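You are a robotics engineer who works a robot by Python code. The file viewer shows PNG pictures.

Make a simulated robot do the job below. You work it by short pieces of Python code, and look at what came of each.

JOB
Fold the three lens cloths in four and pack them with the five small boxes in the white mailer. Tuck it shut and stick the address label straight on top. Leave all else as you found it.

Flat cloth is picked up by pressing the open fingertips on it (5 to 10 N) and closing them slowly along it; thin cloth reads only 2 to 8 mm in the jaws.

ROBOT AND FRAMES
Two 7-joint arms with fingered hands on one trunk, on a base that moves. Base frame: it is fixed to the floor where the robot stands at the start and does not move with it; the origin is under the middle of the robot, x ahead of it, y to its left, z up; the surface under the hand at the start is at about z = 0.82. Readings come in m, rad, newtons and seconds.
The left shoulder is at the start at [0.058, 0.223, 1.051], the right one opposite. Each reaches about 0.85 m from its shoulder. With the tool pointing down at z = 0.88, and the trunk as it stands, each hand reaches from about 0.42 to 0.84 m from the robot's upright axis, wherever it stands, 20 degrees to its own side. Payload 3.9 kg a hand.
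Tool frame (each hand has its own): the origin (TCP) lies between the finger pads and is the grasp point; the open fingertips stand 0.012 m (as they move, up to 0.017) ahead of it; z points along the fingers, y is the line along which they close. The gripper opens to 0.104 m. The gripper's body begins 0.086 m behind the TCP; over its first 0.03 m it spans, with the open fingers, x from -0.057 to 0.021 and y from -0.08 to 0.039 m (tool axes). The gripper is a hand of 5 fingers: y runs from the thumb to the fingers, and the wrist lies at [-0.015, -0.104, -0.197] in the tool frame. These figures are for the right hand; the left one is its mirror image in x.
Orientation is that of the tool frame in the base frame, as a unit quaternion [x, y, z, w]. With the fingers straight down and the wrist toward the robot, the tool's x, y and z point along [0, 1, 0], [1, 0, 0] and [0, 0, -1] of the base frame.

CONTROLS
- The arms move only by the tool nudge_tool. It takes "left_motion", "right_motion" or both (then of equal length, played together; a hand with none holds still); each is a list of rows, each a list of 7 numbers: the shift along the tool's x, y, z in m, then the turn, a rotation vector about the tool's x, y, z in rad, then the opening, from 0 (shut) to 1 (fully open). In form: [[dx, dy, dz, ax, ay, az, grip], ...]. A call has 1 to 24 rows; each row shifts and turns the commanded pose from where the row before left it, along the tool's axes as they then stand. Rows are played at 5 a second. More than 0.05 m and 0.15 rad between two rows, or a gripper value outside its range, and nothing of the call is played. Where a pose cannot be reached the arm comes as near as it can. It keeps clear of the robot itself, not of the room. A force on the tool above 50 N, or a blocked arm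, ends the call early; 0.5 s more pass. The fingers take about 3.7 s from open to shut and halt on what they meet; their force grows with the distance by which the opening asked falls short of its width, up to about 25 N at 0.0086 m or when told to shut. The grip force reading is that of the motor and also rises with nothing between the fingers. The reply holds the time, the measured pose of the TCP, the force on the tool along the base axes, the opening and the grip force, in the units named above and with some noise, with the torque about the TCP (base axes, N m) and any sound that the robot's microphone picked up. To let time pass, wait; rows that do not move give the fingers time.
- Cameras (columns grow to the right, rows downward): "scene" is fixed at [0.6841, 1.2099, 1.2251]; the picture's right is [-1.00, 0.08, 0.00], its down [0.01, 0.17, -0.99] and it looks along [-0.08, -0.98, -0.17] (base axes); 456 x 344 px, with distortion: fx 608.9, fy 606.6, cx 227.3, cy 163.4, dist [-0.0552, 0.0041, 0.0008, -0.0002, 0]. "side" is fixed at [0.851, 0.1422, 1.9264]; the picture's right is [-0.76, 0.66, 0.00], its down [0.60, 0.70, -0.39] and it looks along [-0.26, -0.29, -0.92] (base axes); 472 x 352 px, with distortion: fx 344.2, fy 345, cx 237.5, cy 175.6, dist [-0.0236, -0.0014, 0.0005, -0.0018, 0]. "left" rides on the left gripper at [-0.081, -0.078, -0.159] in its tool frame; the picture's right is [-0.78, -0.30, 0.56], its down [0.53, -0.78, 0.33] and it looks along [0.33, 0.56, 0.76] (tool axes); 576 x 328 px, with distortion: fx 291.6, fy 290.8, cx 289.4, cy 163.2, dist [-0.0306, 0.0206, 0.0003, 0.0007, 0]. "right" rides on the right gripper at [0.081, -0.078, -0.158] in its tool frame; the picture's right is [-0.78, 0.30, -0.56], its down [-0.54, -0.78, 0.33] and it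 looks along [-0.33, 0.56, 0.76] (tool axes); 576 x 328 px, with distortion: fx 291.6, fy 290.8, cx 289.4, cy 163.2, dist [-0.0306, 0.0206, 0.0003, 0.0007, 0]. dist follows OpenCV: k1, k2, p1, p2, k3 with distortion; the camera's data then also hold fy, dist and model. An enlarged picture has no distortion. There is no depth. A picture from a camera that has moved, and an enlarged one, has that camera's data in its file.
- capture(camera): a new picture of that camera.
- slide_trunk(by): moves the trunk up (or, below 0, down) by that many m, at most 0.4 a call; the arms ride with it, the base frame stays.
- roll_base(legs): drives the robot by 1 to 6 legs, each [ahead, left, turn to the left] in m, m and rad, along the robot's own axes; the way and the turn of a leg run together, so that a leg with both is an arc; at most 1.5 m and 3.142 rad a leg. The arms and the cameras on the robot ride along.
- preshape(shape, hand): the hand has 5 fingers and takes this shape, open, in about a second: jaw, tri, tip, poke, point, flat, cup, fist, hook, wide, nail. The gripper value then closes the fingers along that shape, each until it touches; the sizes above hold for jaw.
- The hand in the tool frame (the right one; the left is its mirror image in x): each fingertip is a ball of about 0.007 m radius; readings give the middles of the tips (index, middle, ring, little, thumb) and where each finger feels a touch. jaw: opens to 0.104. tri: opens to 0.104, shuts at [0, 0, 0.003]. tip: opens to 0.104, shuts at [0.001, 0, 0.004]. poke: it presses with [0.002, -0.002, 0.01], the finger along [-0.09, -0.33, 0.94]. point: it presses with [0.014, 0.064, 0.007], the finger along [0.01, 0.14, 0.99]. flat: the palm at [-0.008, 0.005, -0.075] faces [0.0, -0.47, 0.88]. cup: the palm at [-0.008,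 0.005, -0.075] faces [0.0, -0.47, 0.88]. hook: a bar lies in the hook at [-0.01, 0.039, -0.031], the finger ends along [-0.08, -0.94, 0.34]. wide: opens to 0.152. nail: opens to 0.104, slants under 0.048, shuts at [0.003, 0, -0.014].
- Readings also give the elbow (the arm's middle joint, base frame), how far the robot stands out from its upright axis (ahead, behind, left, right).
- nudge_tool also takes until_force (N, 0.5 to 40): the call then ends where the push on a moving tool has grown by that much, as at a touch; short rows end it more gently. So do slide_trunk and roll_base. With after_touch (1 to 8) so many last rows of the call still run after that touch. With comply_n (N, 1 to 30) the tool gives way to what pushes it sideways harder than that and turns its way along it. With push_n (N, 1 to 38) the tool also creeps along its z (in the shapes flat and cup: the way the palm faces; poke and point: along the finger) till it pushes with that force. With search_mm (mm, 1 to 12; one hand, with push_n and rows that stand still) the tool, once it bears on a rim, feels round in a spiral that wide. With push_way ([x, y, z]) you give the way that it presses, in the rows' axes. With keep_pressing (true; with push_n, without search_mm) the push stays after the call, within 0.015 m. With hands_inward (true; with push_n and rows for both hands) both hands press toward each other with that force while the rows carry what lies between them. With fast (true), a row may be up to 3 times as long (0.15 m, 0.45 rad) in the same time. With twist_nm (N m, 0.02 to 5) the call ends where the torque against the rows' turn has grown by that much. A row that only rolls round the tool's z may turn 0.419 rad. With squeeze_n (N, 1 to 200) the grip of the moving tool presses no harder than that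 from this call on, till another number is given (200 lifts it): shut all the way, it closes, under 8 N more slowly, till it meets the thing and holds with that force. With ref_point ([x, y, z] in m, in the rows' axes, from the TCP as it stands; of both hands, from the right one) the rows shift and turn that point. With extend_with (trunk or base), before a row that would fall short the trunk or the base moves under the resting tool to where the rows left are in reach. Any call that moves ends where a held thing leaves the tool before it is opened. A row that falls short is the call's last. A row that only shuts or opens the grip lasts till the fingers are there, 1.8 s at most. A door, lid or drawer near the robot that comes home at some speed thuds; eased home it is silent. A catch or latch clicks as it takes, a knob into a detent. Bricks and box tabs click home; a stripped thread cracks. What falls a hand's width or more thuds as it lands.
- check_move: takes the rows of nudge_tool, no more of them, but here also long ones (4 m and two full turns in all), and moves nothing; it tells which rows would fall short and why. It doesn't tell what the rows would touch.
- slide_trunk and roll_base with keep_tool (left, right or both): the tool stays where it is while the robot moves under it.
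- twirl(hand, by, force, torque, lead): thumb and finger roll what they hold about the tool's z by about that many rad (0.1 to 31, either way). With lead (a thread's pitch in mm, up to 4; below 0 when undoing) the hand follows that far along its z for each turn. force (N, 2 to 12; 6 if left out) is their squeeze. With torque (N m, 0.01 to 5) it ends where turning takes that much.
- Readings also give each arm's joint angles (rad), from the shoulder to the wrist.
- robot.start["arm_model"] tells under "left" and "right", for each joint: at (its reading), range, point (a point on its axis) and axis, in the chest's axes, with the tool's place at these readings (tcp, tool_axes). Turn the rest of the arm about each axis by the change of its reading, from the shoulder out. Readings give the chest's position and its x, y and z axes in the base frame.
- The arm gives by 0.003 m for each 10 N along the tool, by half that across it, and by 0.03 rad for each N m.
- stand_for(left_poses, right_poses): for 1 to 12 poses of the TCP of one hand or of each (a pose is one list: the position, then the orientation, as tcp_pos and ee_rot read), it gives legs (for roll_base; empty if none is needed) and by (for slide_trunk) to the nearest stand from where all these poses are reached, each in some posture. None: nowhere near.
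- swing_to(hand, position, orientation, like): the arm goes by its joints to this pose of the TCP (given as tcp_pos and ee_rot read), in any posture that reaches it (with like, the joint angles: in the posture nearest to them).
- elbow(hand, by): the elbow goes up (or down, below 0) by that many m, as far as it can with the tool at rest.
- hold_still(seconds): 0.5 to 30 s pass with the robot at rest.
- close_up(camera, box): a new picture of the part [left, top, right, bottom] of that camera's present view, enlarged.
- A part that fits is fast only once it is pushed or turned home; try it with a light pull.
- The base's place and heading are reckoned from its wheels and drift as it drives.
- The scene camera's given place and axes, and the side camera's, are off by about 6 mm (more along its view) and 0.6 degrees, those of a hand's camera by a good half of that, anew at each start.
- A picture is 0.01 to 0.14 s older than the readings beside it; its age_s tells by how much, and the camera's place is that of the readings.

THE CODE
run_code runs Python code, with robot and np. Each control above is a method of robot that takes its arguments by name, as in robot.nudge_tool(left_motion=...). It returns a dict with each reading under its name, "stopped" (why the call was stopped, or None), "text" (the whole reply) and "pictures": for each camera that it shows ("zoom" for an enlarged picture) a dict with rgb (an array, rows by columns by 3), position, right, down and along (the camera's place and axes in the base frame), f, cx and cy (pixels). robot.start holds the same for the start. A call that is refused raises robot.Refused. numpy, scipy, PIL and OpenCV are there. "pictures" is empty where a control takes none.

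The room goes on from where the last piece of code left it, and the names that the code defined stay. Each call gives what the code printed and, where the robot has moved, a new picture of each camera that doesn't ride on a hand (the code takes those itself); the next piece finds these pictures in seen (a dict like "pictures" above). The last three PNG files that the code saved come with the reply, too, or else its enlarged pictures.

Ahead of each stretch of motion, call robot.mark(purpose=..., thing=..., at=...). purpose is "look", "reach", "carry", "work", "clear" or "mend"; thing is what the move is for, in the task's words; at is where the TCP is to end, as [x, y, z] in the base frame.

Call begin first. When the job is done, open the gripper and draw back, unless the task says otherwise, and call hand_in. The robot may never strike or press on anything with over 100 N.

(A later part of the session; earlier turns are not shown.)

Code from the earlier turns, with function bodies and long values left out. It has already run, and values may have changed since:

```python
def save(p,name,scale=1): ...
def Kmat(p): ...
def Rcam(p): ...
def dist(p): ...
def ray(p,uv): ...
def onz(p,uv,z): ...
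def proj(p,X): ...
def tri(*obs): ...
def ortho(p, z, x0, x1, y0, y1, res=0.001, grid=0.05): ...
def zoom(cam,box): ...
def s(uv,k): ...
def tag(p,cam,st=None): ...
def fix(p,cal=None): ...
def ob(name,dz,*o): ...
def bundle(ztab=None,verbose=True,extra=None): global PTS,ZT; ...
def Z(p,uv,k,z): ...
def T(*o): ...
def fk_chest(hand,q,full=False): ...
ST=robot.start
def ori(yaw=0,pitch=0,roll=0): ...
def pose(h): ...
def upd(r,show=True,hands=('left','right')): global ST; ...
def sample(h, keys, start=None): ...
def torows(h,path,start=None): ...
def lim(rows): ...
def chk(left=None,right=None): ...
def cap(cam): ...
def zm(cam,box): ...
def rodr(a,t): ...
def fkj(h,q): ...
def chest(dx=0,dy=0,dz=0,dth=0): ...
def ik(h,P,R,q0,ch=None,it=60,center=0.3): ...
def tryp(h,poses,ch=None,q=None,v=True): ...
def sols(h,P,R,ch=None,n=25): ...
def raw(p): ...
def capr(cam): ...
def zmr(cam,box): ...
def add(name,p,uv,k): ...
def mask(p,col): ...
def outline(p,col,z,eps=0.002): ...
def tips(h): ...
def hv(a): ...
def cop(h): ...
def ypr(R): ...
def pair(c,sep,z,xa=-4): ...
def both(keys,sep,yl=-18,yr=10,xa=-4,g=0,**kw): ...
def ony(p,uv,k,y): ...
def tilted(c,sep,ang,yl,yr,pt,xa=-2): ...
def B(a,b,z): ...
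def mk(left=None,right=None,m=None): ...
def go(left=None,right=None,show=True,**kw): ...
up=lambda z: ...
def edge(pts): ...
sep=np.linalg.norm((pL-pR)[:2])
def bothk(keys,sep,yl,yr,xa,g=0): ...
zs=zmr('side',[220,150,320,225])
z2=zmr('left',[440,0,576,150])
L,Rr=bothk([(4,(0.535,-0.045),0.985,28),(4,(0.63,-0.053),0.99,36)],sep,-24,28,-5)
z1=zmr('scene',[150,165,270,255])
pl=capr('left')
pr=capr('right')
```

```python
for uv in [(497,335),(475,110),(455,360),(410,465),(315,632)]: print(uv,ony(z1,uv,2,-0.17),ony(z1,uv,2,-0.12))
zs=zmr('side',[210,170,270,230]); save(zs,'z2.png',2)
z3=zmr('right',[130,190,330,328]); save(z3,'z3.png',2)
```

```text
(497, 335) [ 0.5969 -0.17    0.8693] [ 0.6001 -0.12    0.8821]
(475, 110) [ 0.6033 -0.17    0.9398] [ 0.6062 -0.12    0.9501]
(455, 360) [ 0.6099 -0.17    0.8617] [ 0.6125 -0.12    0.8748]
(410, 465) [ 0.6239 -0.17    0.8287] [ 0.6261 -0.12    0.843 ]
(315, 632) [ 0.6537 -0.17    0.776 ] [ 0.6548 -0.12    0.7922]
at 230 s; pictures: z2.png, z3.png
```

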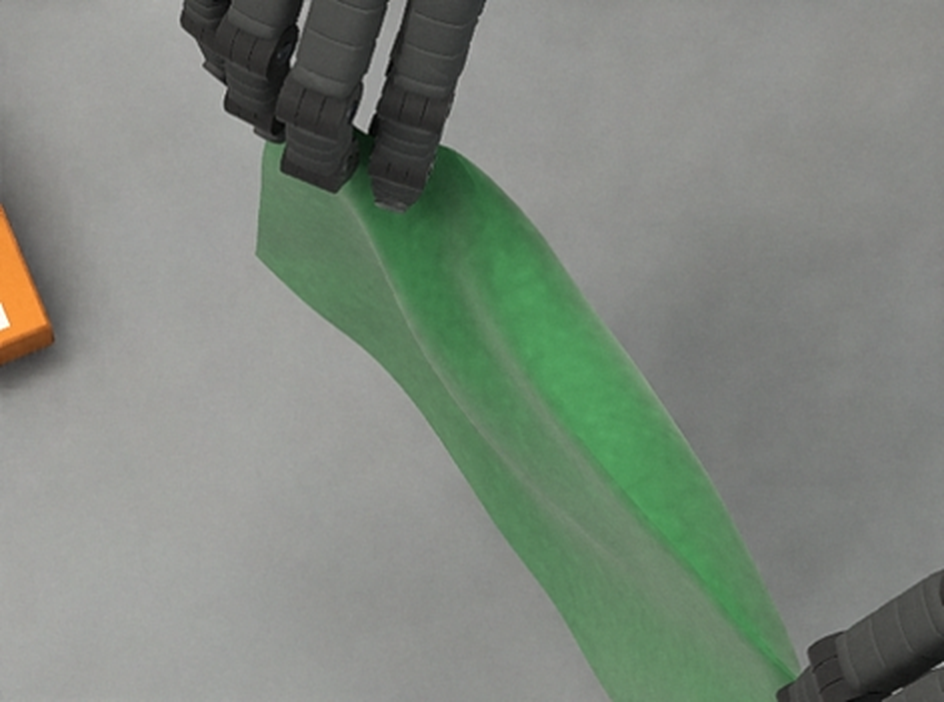

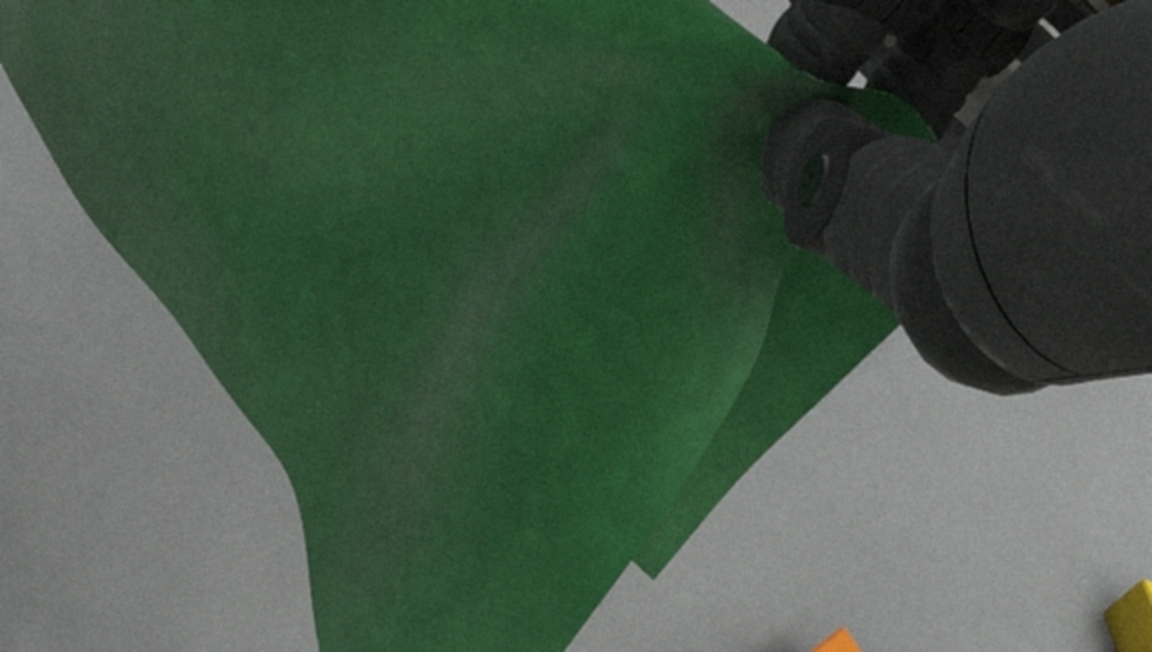

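```python
def tk(keys,sep,yl,yr,xa,g=0):
    L=[];R=[]
    for n,c,zl,zr,pt in keys:
        s2=np.sqrt(sep**2-(zl-zr)**2); a,b=pair(c,s2,0,xa); a[2]=zl;b[2]=zr
        L.append((n,a,ori(yl,pt),g));R.append((n,b,ori(yr,pt),g))
    return L,R
robot.mark(purpose='work',thing='green lens cloth',at=[0.43,0.02,0.838])
L,Rr=tk([(2,(0.622,-0.043),0.975,0.952,36),(3,(0.575,0.005),0.958,0.935,36),(3,(0.52,0.02),0.932,0.918,36)],sep,-24,28,-5)
r=go(L,Rr)
z1=zmr('scene',[175,175,295,265]); save(z1,'z1.png',2)
pl=capr('left');pr=capr('right')
save(np.vstack([pl['rgb'],pr['rgb']]),'h.png',1.6)
zs=zmr('side',[230,165,330,240]); save(zs,'z2.png',2)
```

```text
t 232.2 stopped: None
  > left joints allow a turn about the tool's z of: [0.698, -1.047]
  > right joints allow a turn about the tool's z of: [2.443, -5.236]
   left [0.5282 0.1133 0.9322] F [-0.4, 0.0, -0.5] w 0.0066 gf 14.3
   right [ 0.5117 -0.0736  0.9184] F [-0.6, 0.7, 0.3] w 0.0052 gf 13.7
at 232 s; pictures: scene, side, z1.png, h.png, z2.png
```

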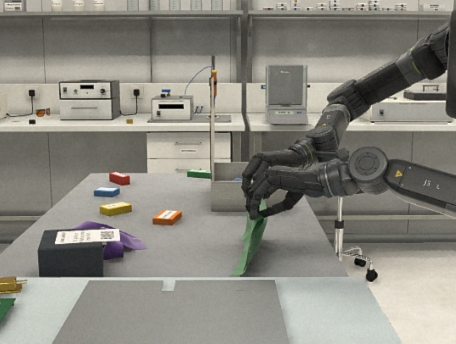

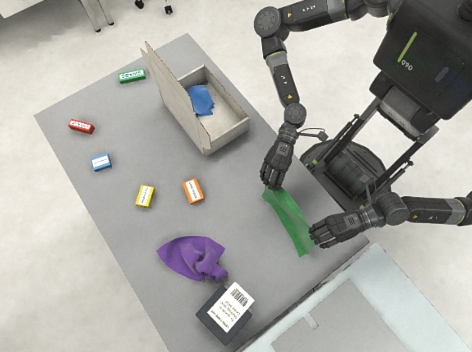

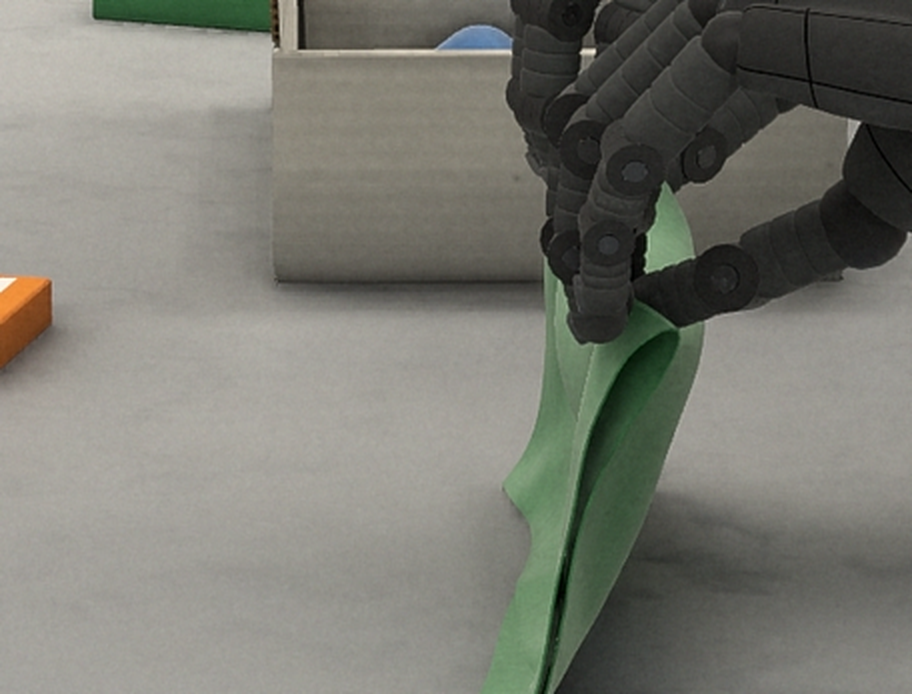

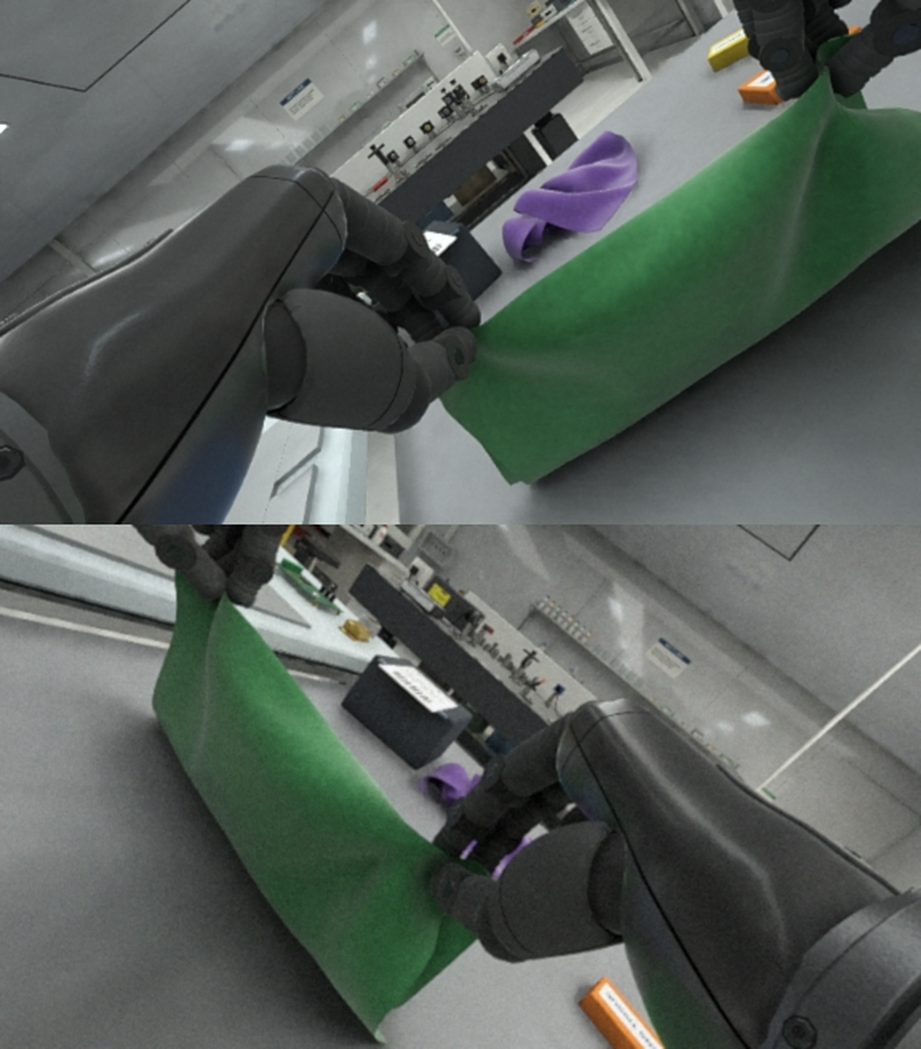

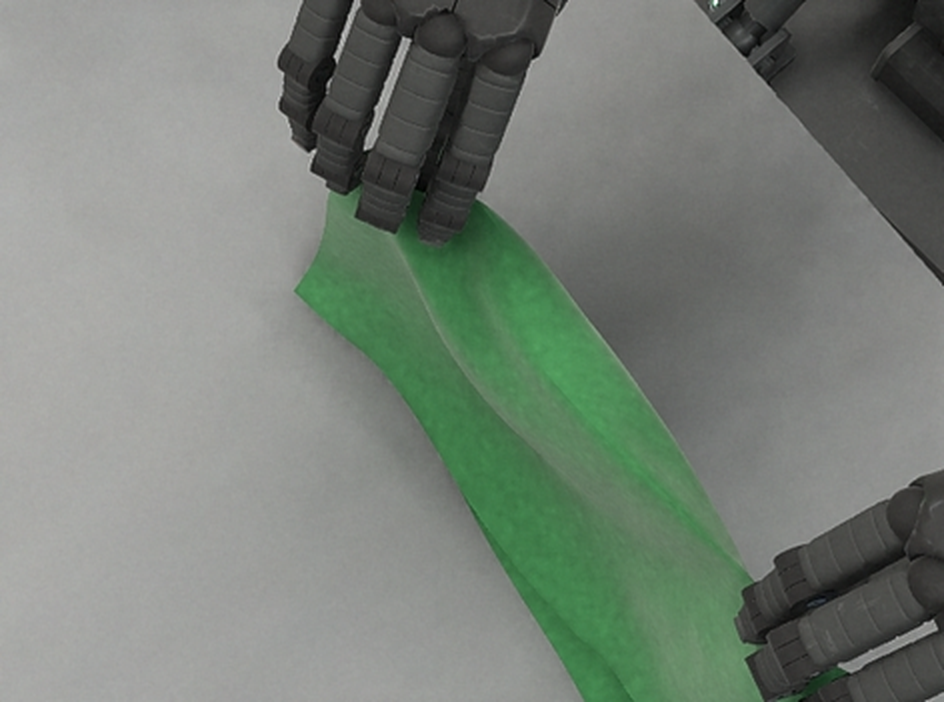

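```python
z3=zmr('right',[200,270,300,328]); save(z3,'z3.png',1.5)
L,Rr=tk([(4,(0.462,0.025),0.878,0.872,33),(3,(0.42,0.029),0.839,0.839,30)],sep,-20,16,-5)
c=chk(L,Rr)
r=go(L,Rr)
pl=capr('left');pr=capr('right')
save(np.vstack([pl['rgb'],pr['rgb']]),'h.png',1.6)
zs=zmr('side',[240,160,345,245]); save(ortho(fix(zs),0.824,0.34,0.64,-0.17,0.22,0.0005),'o.png')
```

```text
rows left 7 max step 0.020 turn 0.022
  rows right 7 max step 0.019 turn 0.054
every row is in reach
left fingertips at the last pose, as now bent (base frame): [[0.437, 0.114, 0.841], [0.441, 0.13, 0.842], [0.443, 0.147, 0.842], [0.445, 0.163, 0.854], [0.428, 0.123, 0.839]]
right fingertips at the last pose, as now bent (base frame): [[0.419, -0.057, 0.84], [0.425, -0.074, 0.84], [0.423, -0.092, 0.841], [0.422, -0.107, 0.852], [0.408, -0.066, 0.835]]
t 235.0 stopped: None
  > left joints allow a turn about the tool's z of: [5.236, -0.698]
  > right joints allow a turn about the tool's z of: [2.094, -5.585]
   left [0.4288 0.1239 0.8386] F [-0.2, 0.0, -0.4] w 0.0067 gf 14.3
   right [ 0.412  -0.0659  0.8391] F [-0.5, 0.4, 0.5] w 0.0053 gf 13.9
at 235 s; pictures: scene, side, z3.png, h.png, o.png
```

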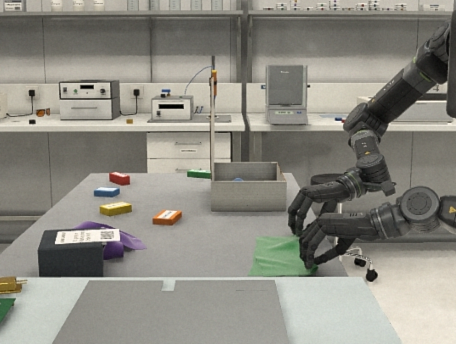

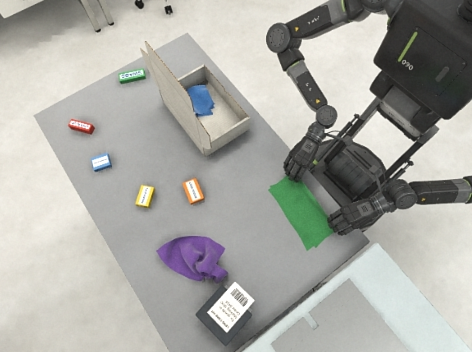

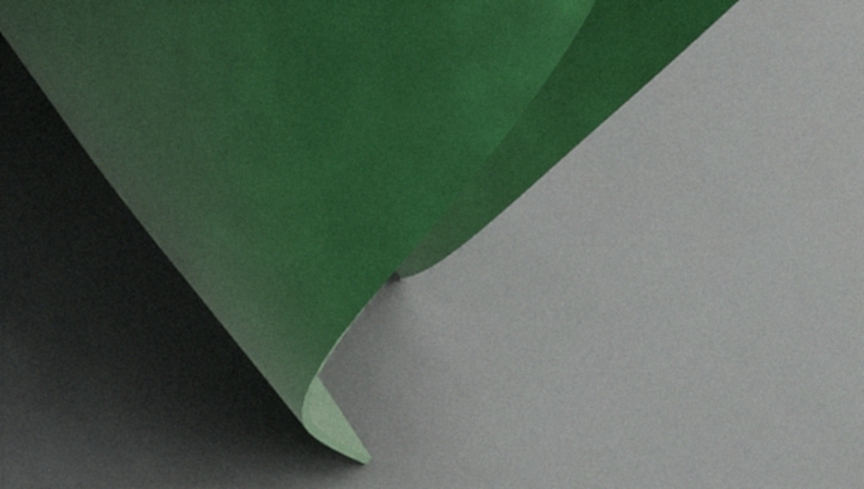

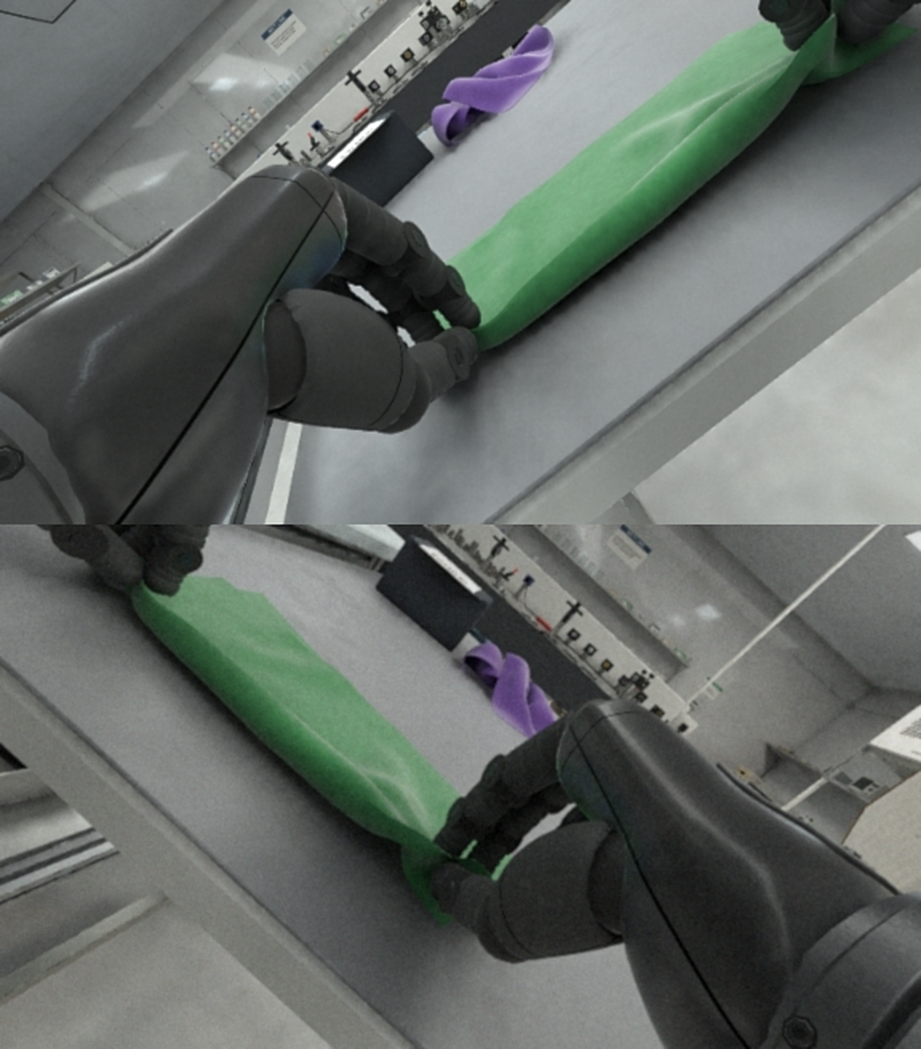

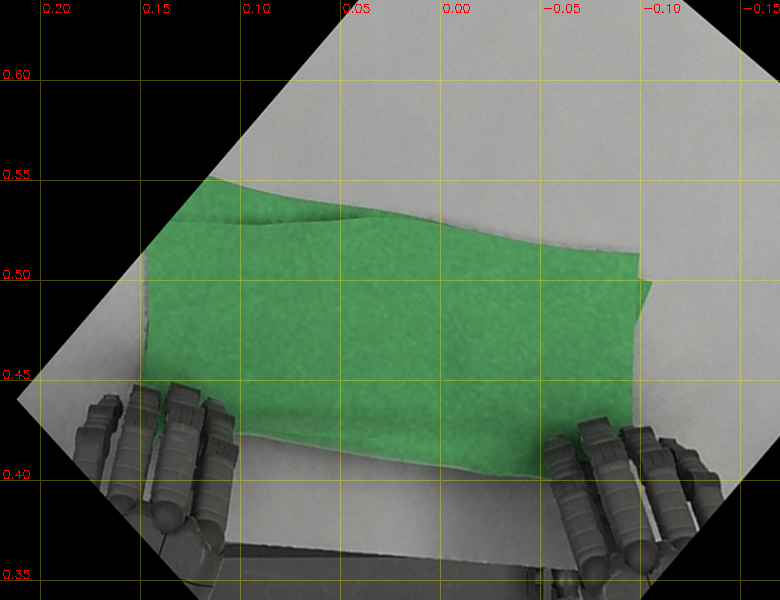

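```python
pL=pose('left')[0];pR=pose('right')[0]
robot.mark(purpose='clear',thing='green lens cloth',at=[0.44,-0.03,0.93])
L=[(3,pL+[-0.004,0,0.003],ori(-20,30),0.2),(3,pL+[-0.008,0.003,0.04],ori(-20,26),0.28),(7,np.array([0.42,0.29,0.965]),ori(-25,12),0.35)]
Rr=[(3,pR+[-0.004,0,0.003],ori(16,30),0.2),(3,pR+[-0.008,-0.003,0.04],ori(20,26),0.28),(7,np.array([0.45,-0.04,0.92]),ori(62,8),0.55)]
c=chk(L,Rr)
r=go(L,Rr)
zs=zmr('side',[255,165,355,260]); save(ortho(fix(zs),0.824,0.34,0.64,-0.17,0.22,0.0005),'o.png')
pl=capr('left');pr=capr('right')
save(np.vstack([pl['rgb'],pr['rgb']]),'h.png',1.6)
print(ST['left_joint angles'],ST['right_joint angles'])
```

```text
rows left 13 max step 0.039 turn 0.037
  rows right 13 max step 0.016 turn 0.114
every row is in reach
left fingertips at the last pose, as now bent (base frame): [[0.428, 0.279, 0.964], [0.433, 0.295, 0.965], [0.438, 0.311, 0.967], [0.444, 0.326, 0.979], [0.42, 0.289, 0.965]]
right fingertips at the last pose, as now bent (base frame): [[0.448, -0.028, 0.917], [0.464, -0.036, 0.917], [0.476, -0.049, 0.92], [0.489, -0.055, 0.932], [0.446, -0.043, 0.918]]
t 238.1 stopped: None
  > left joints allow a turn about the tool's z of: [3.491, -1.396]
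  > right joints allow a turn about the tool's z of: [2.793, -0.175]
   left [0.4215 0.2906 0.9646] F [-0.3, -0.5, -0.3] w 0.0356 gf 0.0
   right [ 0.4514 -0.0383  0.9191] F [0.2, -0.5, -0.1] w 0.0547 gf 0.0
   off target right [ 0.0014  0.0017 -0.0009] 0.004
[0.178, 1.272, -0.414, 2.138, 0.941, -0.716, 0.349] [1.681, 0.578, -2.217, 1.798, 1.119, -0.215, 0.485]
at 238 s; pictures: scene, side, o.png, h.png
```

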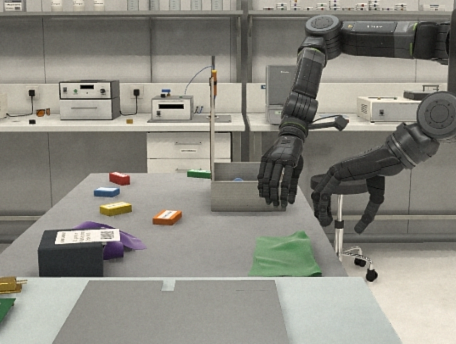

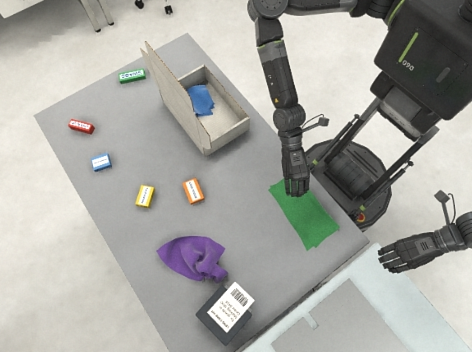

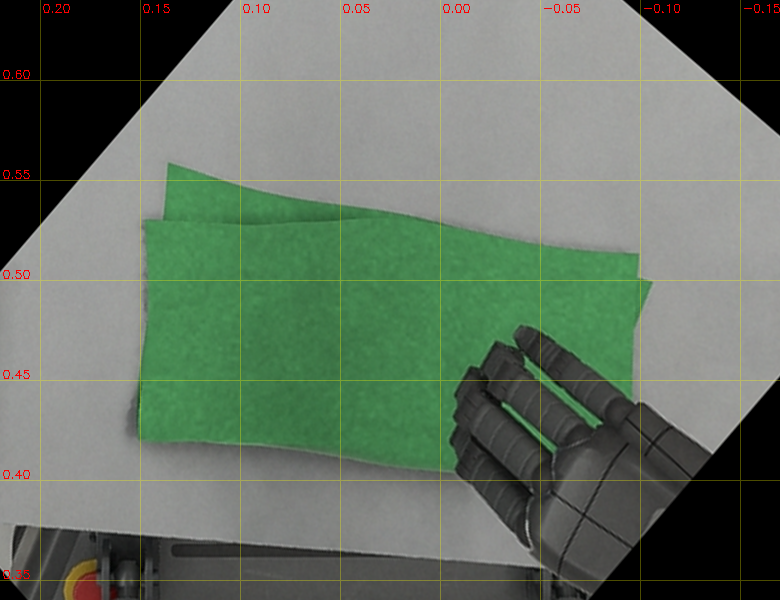

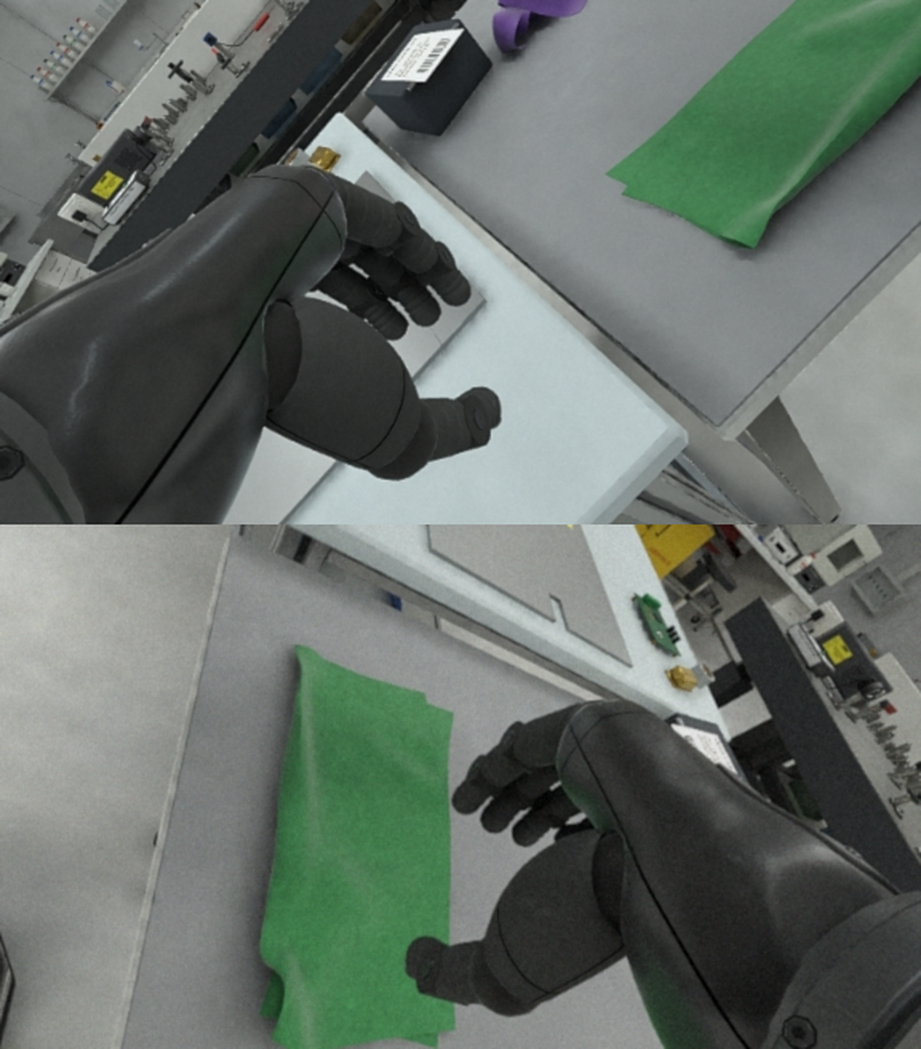

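```python
P2=np.array([0.465,0.023,0.8385]); y2=83
Rr=[(4,P2+up(0.03),ori(y2,1.5),0.62),(3,P2,ori(y2,0.7),0.62)]
c=chk(right=Rr)
robot.mark(purpose='reach',thing='green lens cloth',at=P2.round(3).tolist())
if 'every row is in reach' in c['text']:
    r=go(right=Rr)
    r=go(right=[(5,None,None,0.62)],push_n=8.5)
    print(cop('right'),ypr(pose('right')[1]),ST['right_joint angles'])
    pl=capr('left');pr=capr('right')
    save(np.vstack([pl['rgb'],pr['rgb']]),'h.png',1.6)
```

```text
rows right 7 max step 0.027 turn 0.095
every row is in reach
right fingertips at the last pose, as now bent (base frame): [[0.461, 0.057, 0.836], [0.478, 0.055, 0.836], [0.494, 0.054, 0.84], [0.51, 0.054, 0.852], [0.46, -0.014, 0.836]]
t 240.9 stopped: None
  > right joints allow a turn about the tool's z of: [3.316, -1.222]
   right [0.463  0.0218 0.8392] F [0.1, -0.2, -0.2] w 0.0626 gf 0.1
   off target right [-0.002  -0.0012  0.0007] 0.006
t 242.5 stopped: None
  > right joints allow a turn about the tool's z of: [3.316, -1.222]
   right [0.4635 0.0233 0.8324] F [-0.2, 0.1, 9.3] w 0.0652 gf 0.0
   off target right [ 0.0005  0.0015 -0.0068] 0.007
[-0.0025 -0.0291  0.0118] [83.35  0.36 -0.21] [1.637, 0.086, -2.534, 1.306, 0.141, 0.295, 1.496]
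at 242 s; pictures: scene, side, h.png
```

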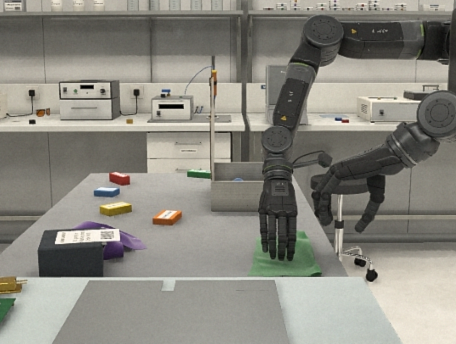

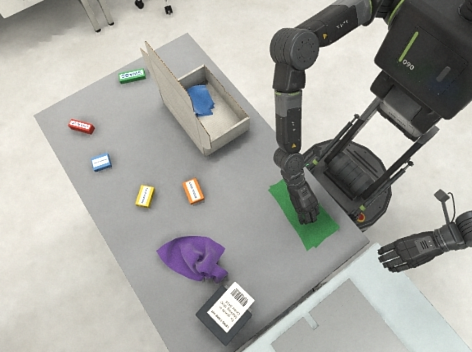

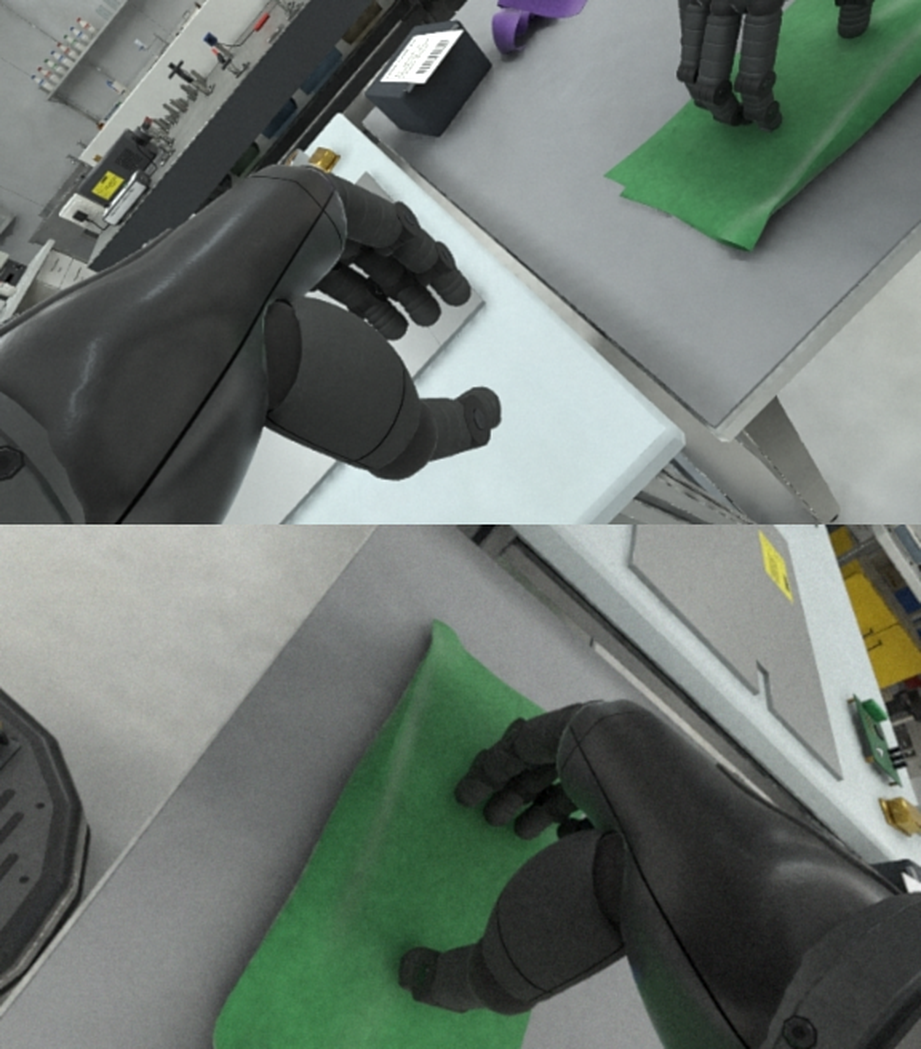

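```python
robot.mark(purpose='work',thing='green lens cloth',at=[0.464,0.023,0.832])
r=go(right=[(6,None,ori(y2,0.8),0.32)],push_n=8.5)
print(cop('right'),ypr(pose('right')[1]),ST['right_fingertips'])
zs=zmr('side',[255,165,355,260]); save(ortho(fix(zs),0.824,0.34,0.64,-0.17,0.22,0.0005),'o.png')
pl=capr('left');pr=capr('right')
save(np.vstack([pl['rgb'],pr['rgb']]),'h.png',1.6)
```

```text
t 244.2 stopped: None
  > right joints allow a turn about the tool's z of: [3.316, -1.222]
   right [0.4638 0.0245 0.8319] F [0.1, 1.2, 10.4] w 0.0279 gf 1.2
[0.0024 0.0028 0.0121] [82.66  1.36  0.32] [[0.0061, 0.0182, 0.0046], [-0.0117, 0.0213, 0.0036], [-0.0267, 0.0163, 0.0], [-0.0432, 0.0177, -0.0116], [0.0014, -0.0162, 0.0008]]
at 244 s; pictures: scene, side, o.png, h.png
```

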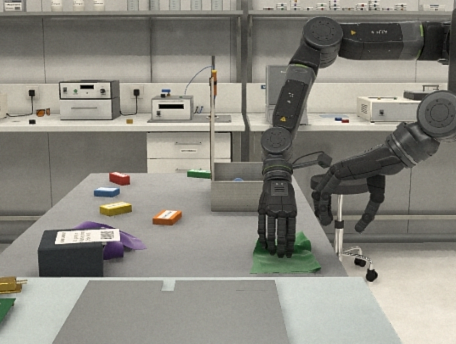

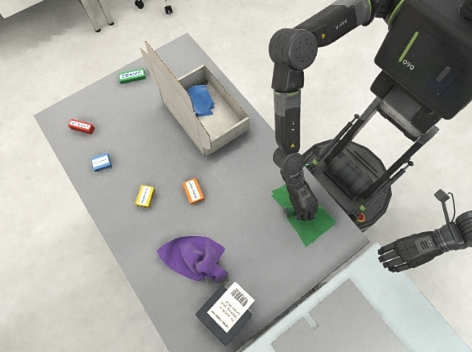

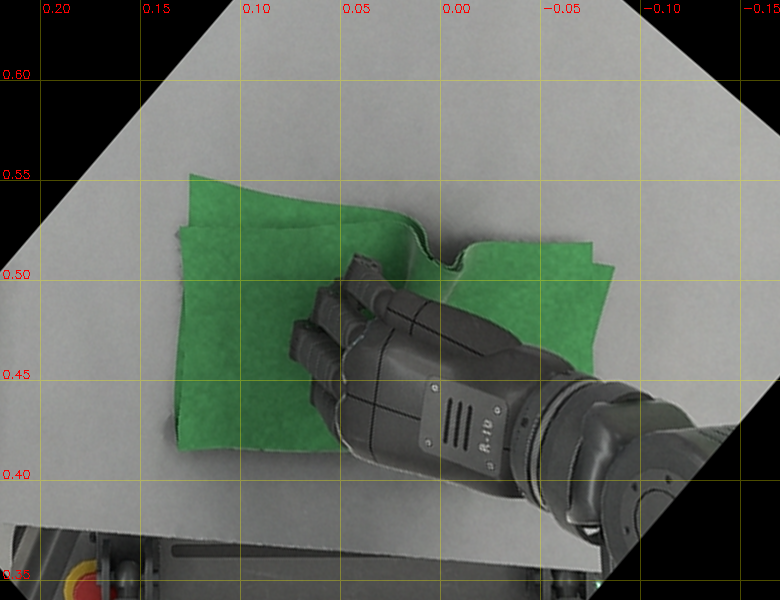

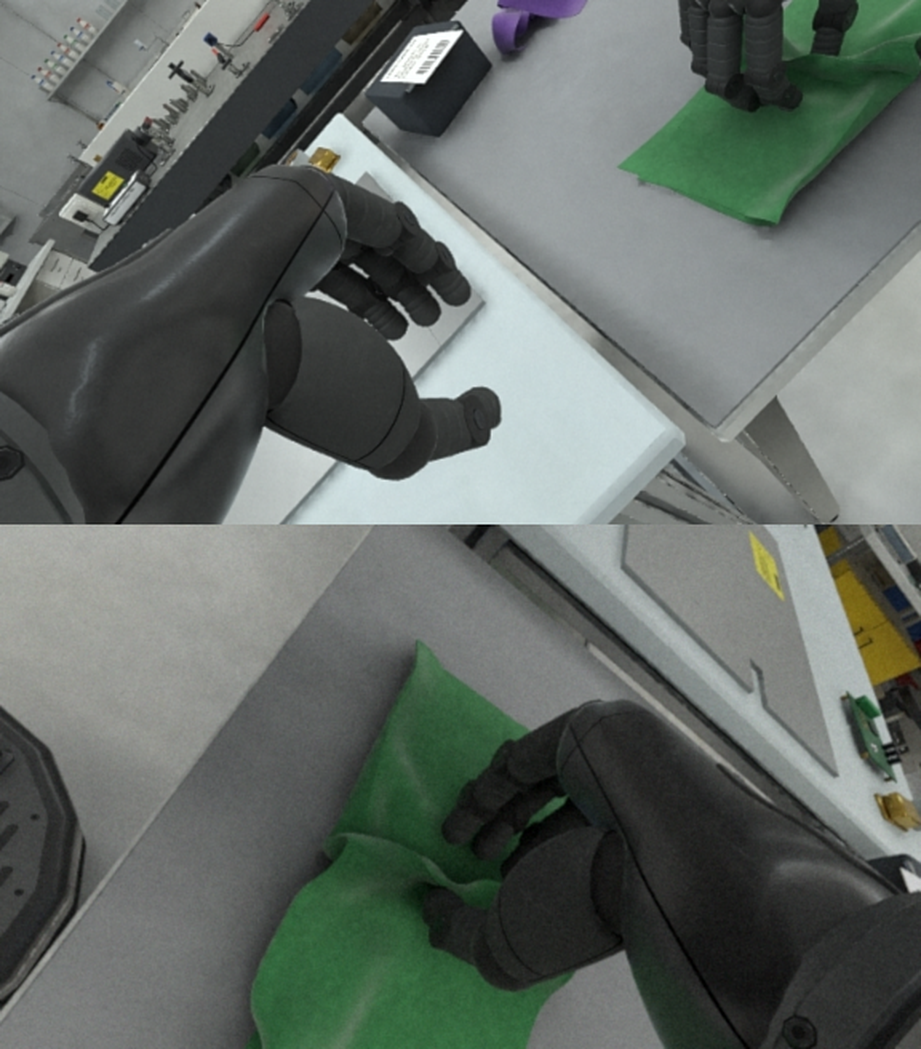

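```python
r=go(right=[(7,None,ori(y2,3.2),0.0),(2,None,None,0)],push_n=8.5)
print(cop('right'),ypr(pose('right')[1]),ST['right_fingertips'])
p=pose('right')[0]
if not r['stopped']:
    r=go(right=[(1,None,None,0),(5,np.r_[p[:2],0.88],ori(y2,3),0)],squeeze_n=18)
zs=zmr('side',[255,165,355,260]); save(ortho(fix(zs),0.824,0.34,0.64,-0.17,0.22,0.0005),'o.png')
pl=capr('left');pr=capr('right')
save(np.vstack([pl['rgb'],pr['rgb']]),'h.png',1.6)
z1=zmr('scene',[225,205,335,288]); save(z1,'z1.png',2)
```

```text
t 246.8 stopped: None
  > right joints allow a turn about the tool's z of: [3.316, -1.222]
   right [0.4639 0.0234 0.8315] F [0.4, -0.4, 9.6] w 0.0099 gf 14.1
[0.0045 0.0056 0.0123] [83.24  3.12 -0.28] [[0.0062, 0.0096, 0.0029], [-0.0111, 0.01, 0.0023], [-0.0275, 0.0067, -0.0001], [-0.0432, 0.0097, -0.0129], [0.0012, -0.0038, -0.0003]]
t 248.6 stopped: None
  > right joints allow a turn about the tool's z of: [3.665, -1.571]
   right [0.4632 0.0219 0.8757] F [-0.1, 0.1, -0.5] w 0.0034 gf 17.8
   off target right [-0.0007 -0.0015 -0.0043] 0.01
at 249 s; pictures: scene, side, o.png, h.png, z1.png
```

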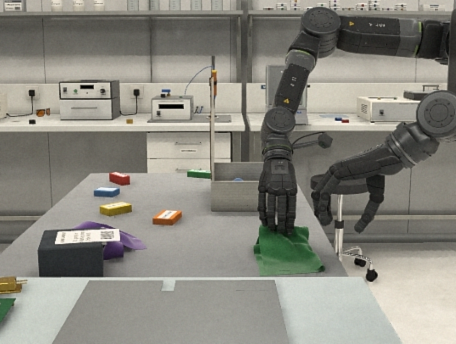

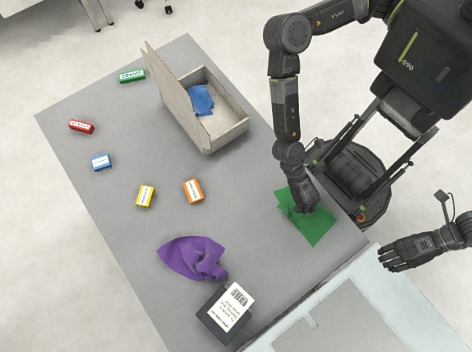

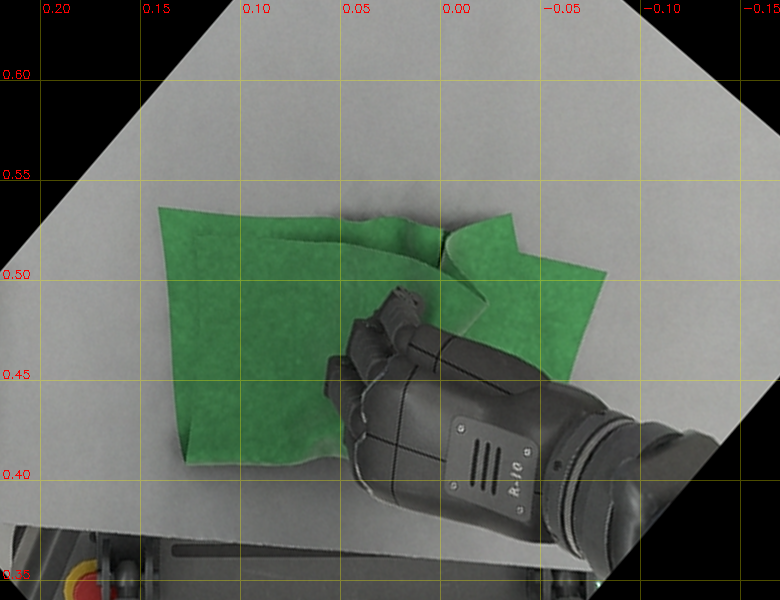

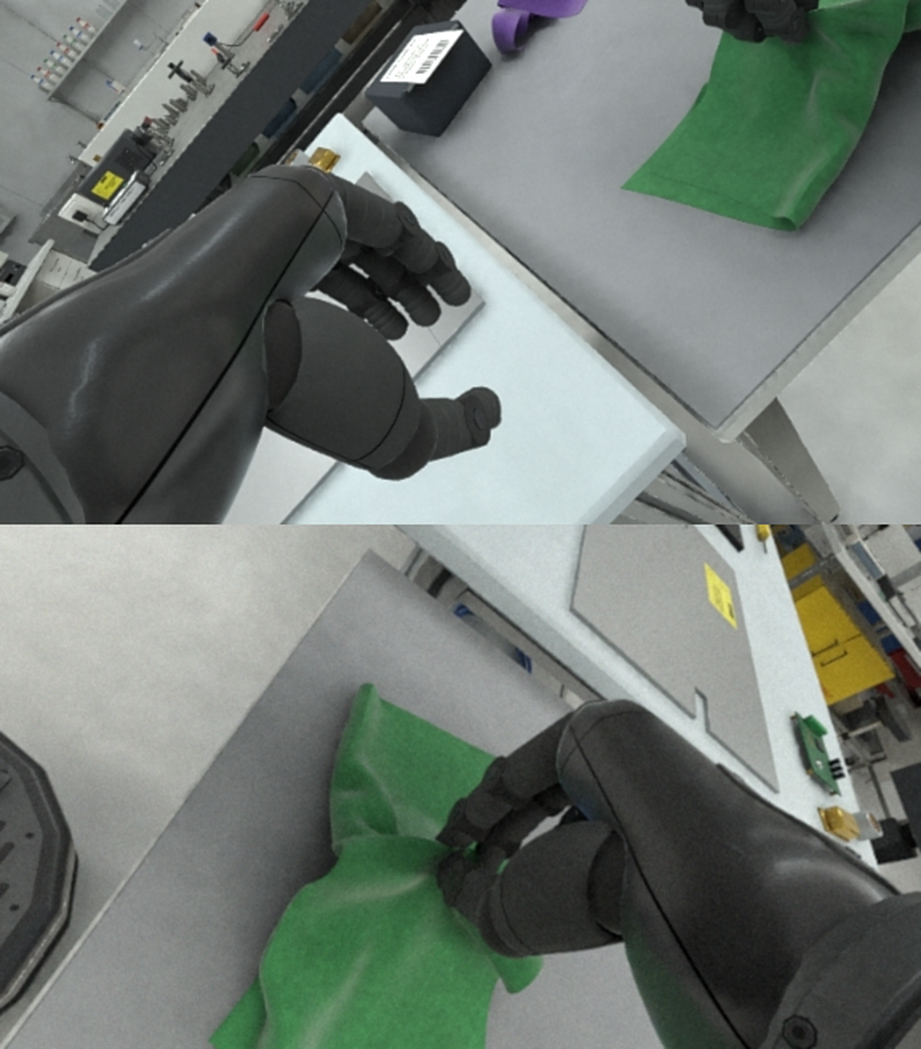

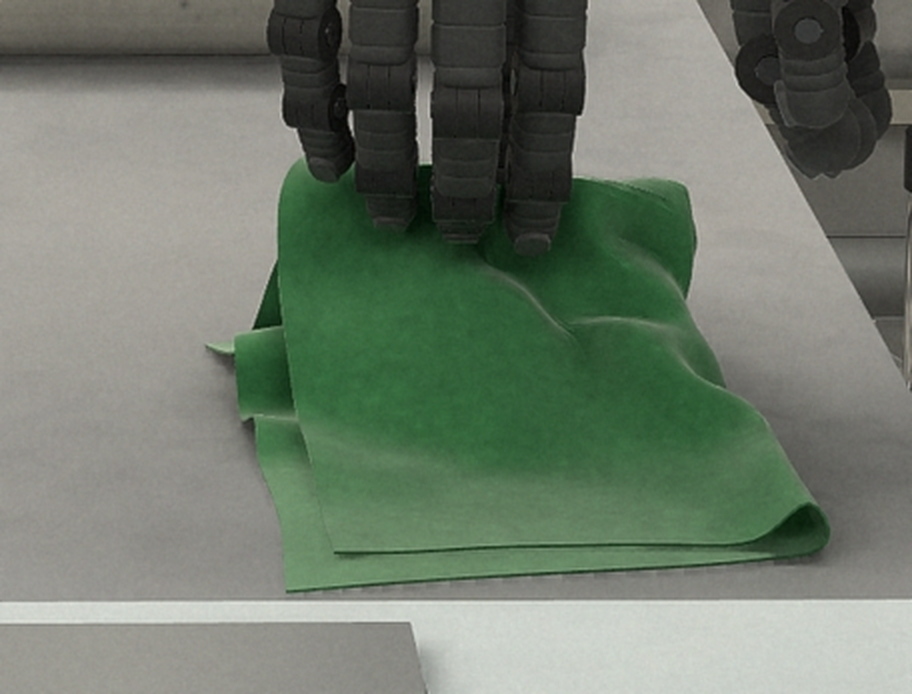

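```python
p=pose('right')[0]
robot.mark(purpose='mend',thing='green lens cloth',at=[0.43,-0.06,0.92])
Rr=[(3,np.array([p[0]+0.004,p[1]+0.002,0.86]),ori(y2,3),0.0),(3,np.array([p[0]+0.004,p[1]+0.002,0.862]),ori(y2,3),0.25),(2,np.array([p[0],p[1],0.895]),ori(y2,3),0.35),(7,np.array([0.42,-0.07,0.925]),ori(30,6),0.45)]
c=chk(right=Rr)
r=go(right=Rr)
zs=zmr('side',[255,165,355,260]); save(ortho(fix(zs),0.824,0.34,0.64,-0.17,0.22,0.0005),'o.png')
pl=capr('left');pr=capr('right')
save(np.vstack([pl['rgb'],pr['rgb']]),'h.png',1.6)
z1=zmr('scene',[225,205,335,288]); save(z1,'z1.png',2)
print(ST['right_joint angles'])
```

```text
rows right 15 max step 0.023 turn 0.132
every row is in reach
right fingertips at the last pose, as now bent (base frame): [[0.426, -0.06, 0.921], [0.432, -0.076, 0.922], [0.438, -0.092, 0.924], [0.446, -0.104, 0.937], [0.419, -0.07, 0.924]]
t 252.8 stopped: None
  > right joints allow a turn about the tool's z of: [2.094, -6.283]
   right [ 0.4203 -0.0705  0.9247] F [-0.1, 0.2, -0.2] w 0.0461 gf 0.1
[1.902, 0.435, -2.51, 2.103, 0.244, -0.696, 1.995]
at 253 s; pictures: scene, side, o.png, h.png, z1.png
```

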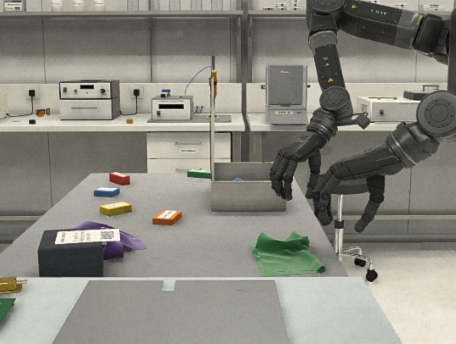

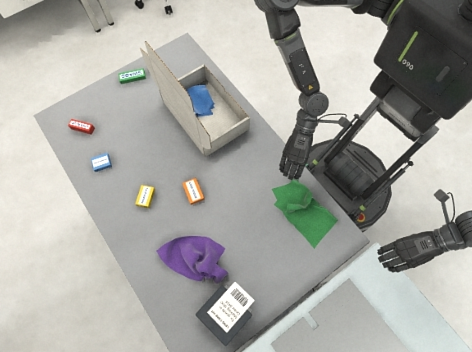

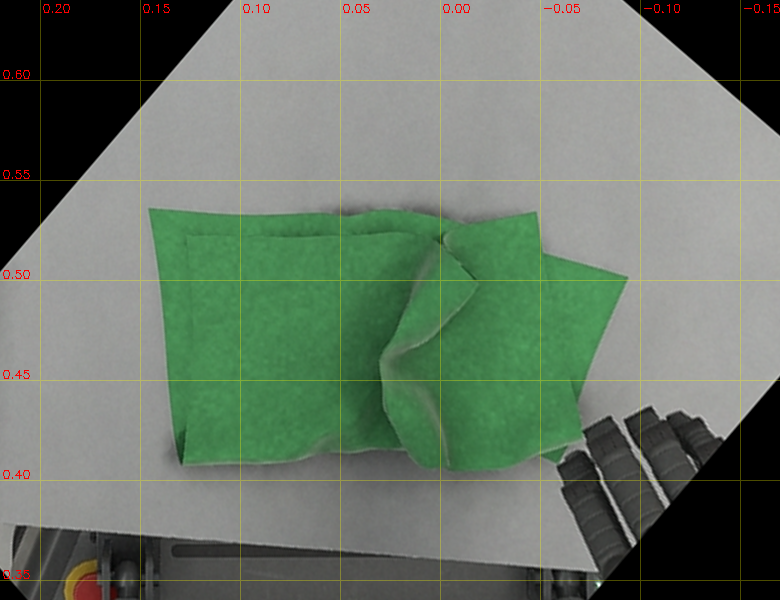

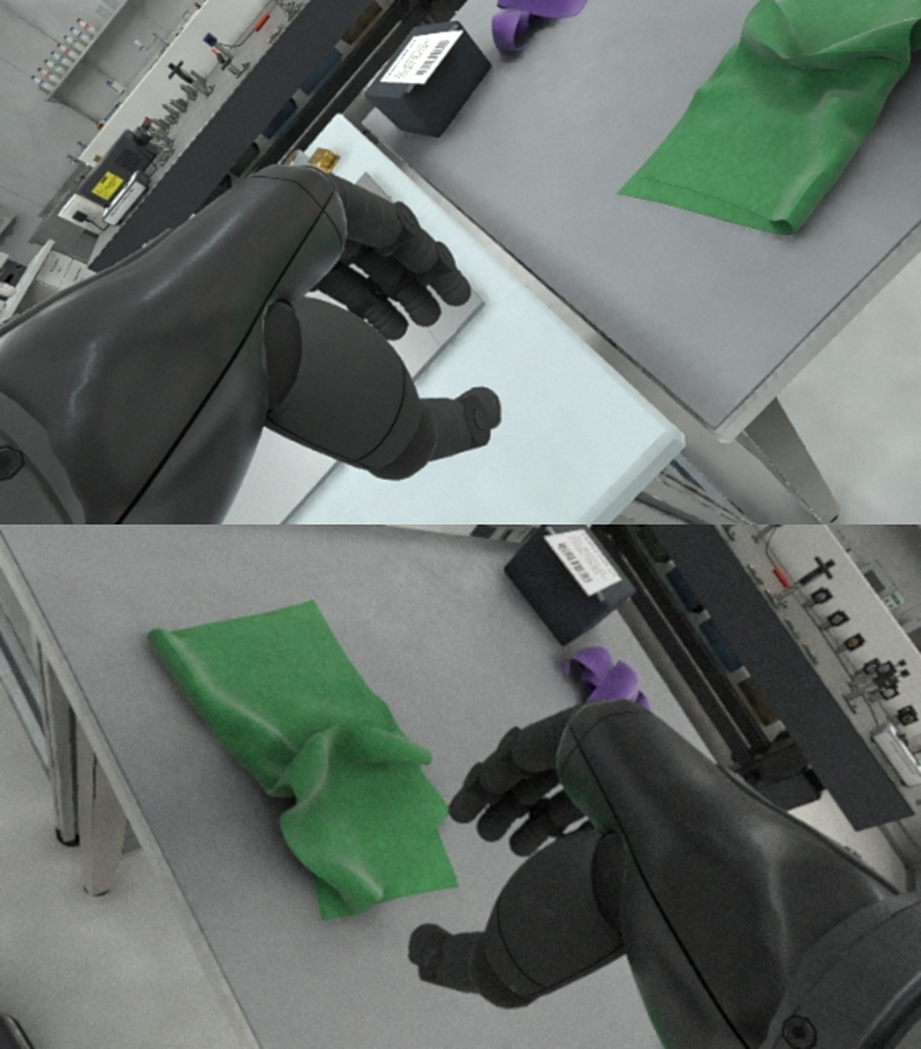

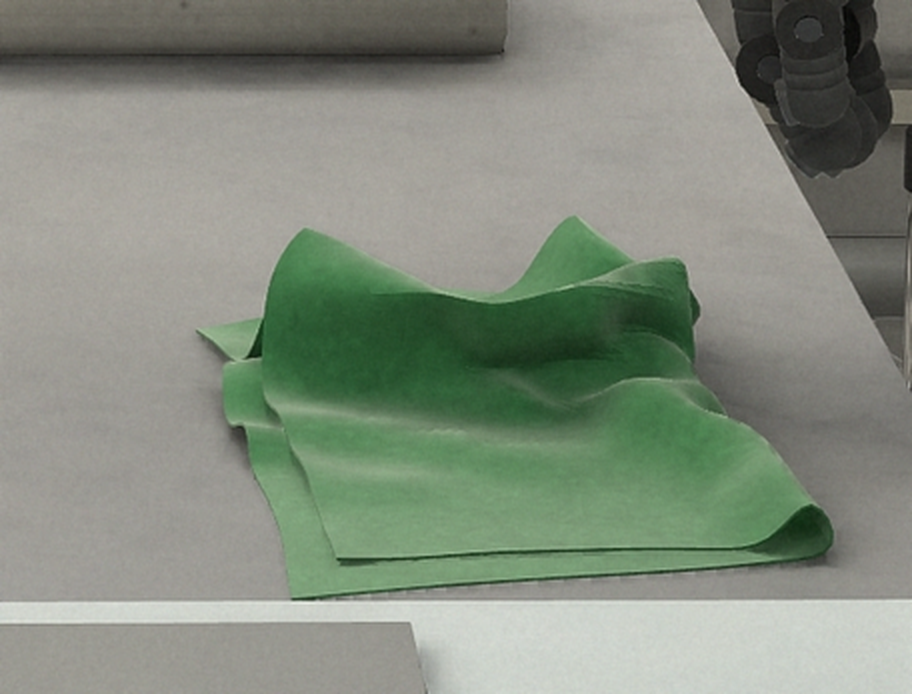

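```python
z2=zmr('right',[150,130,310,270]); save(z2,'z2.png',2)
z3=zmr('side',[268,172,318,222]); save(z3,'z3.png',2)
z4=zmr('left',[440,70,540,160]); save(z4,'z4.png',1.5)
```

```text
at 253 s; pictures: z2.png, z3.png, z4.png
```

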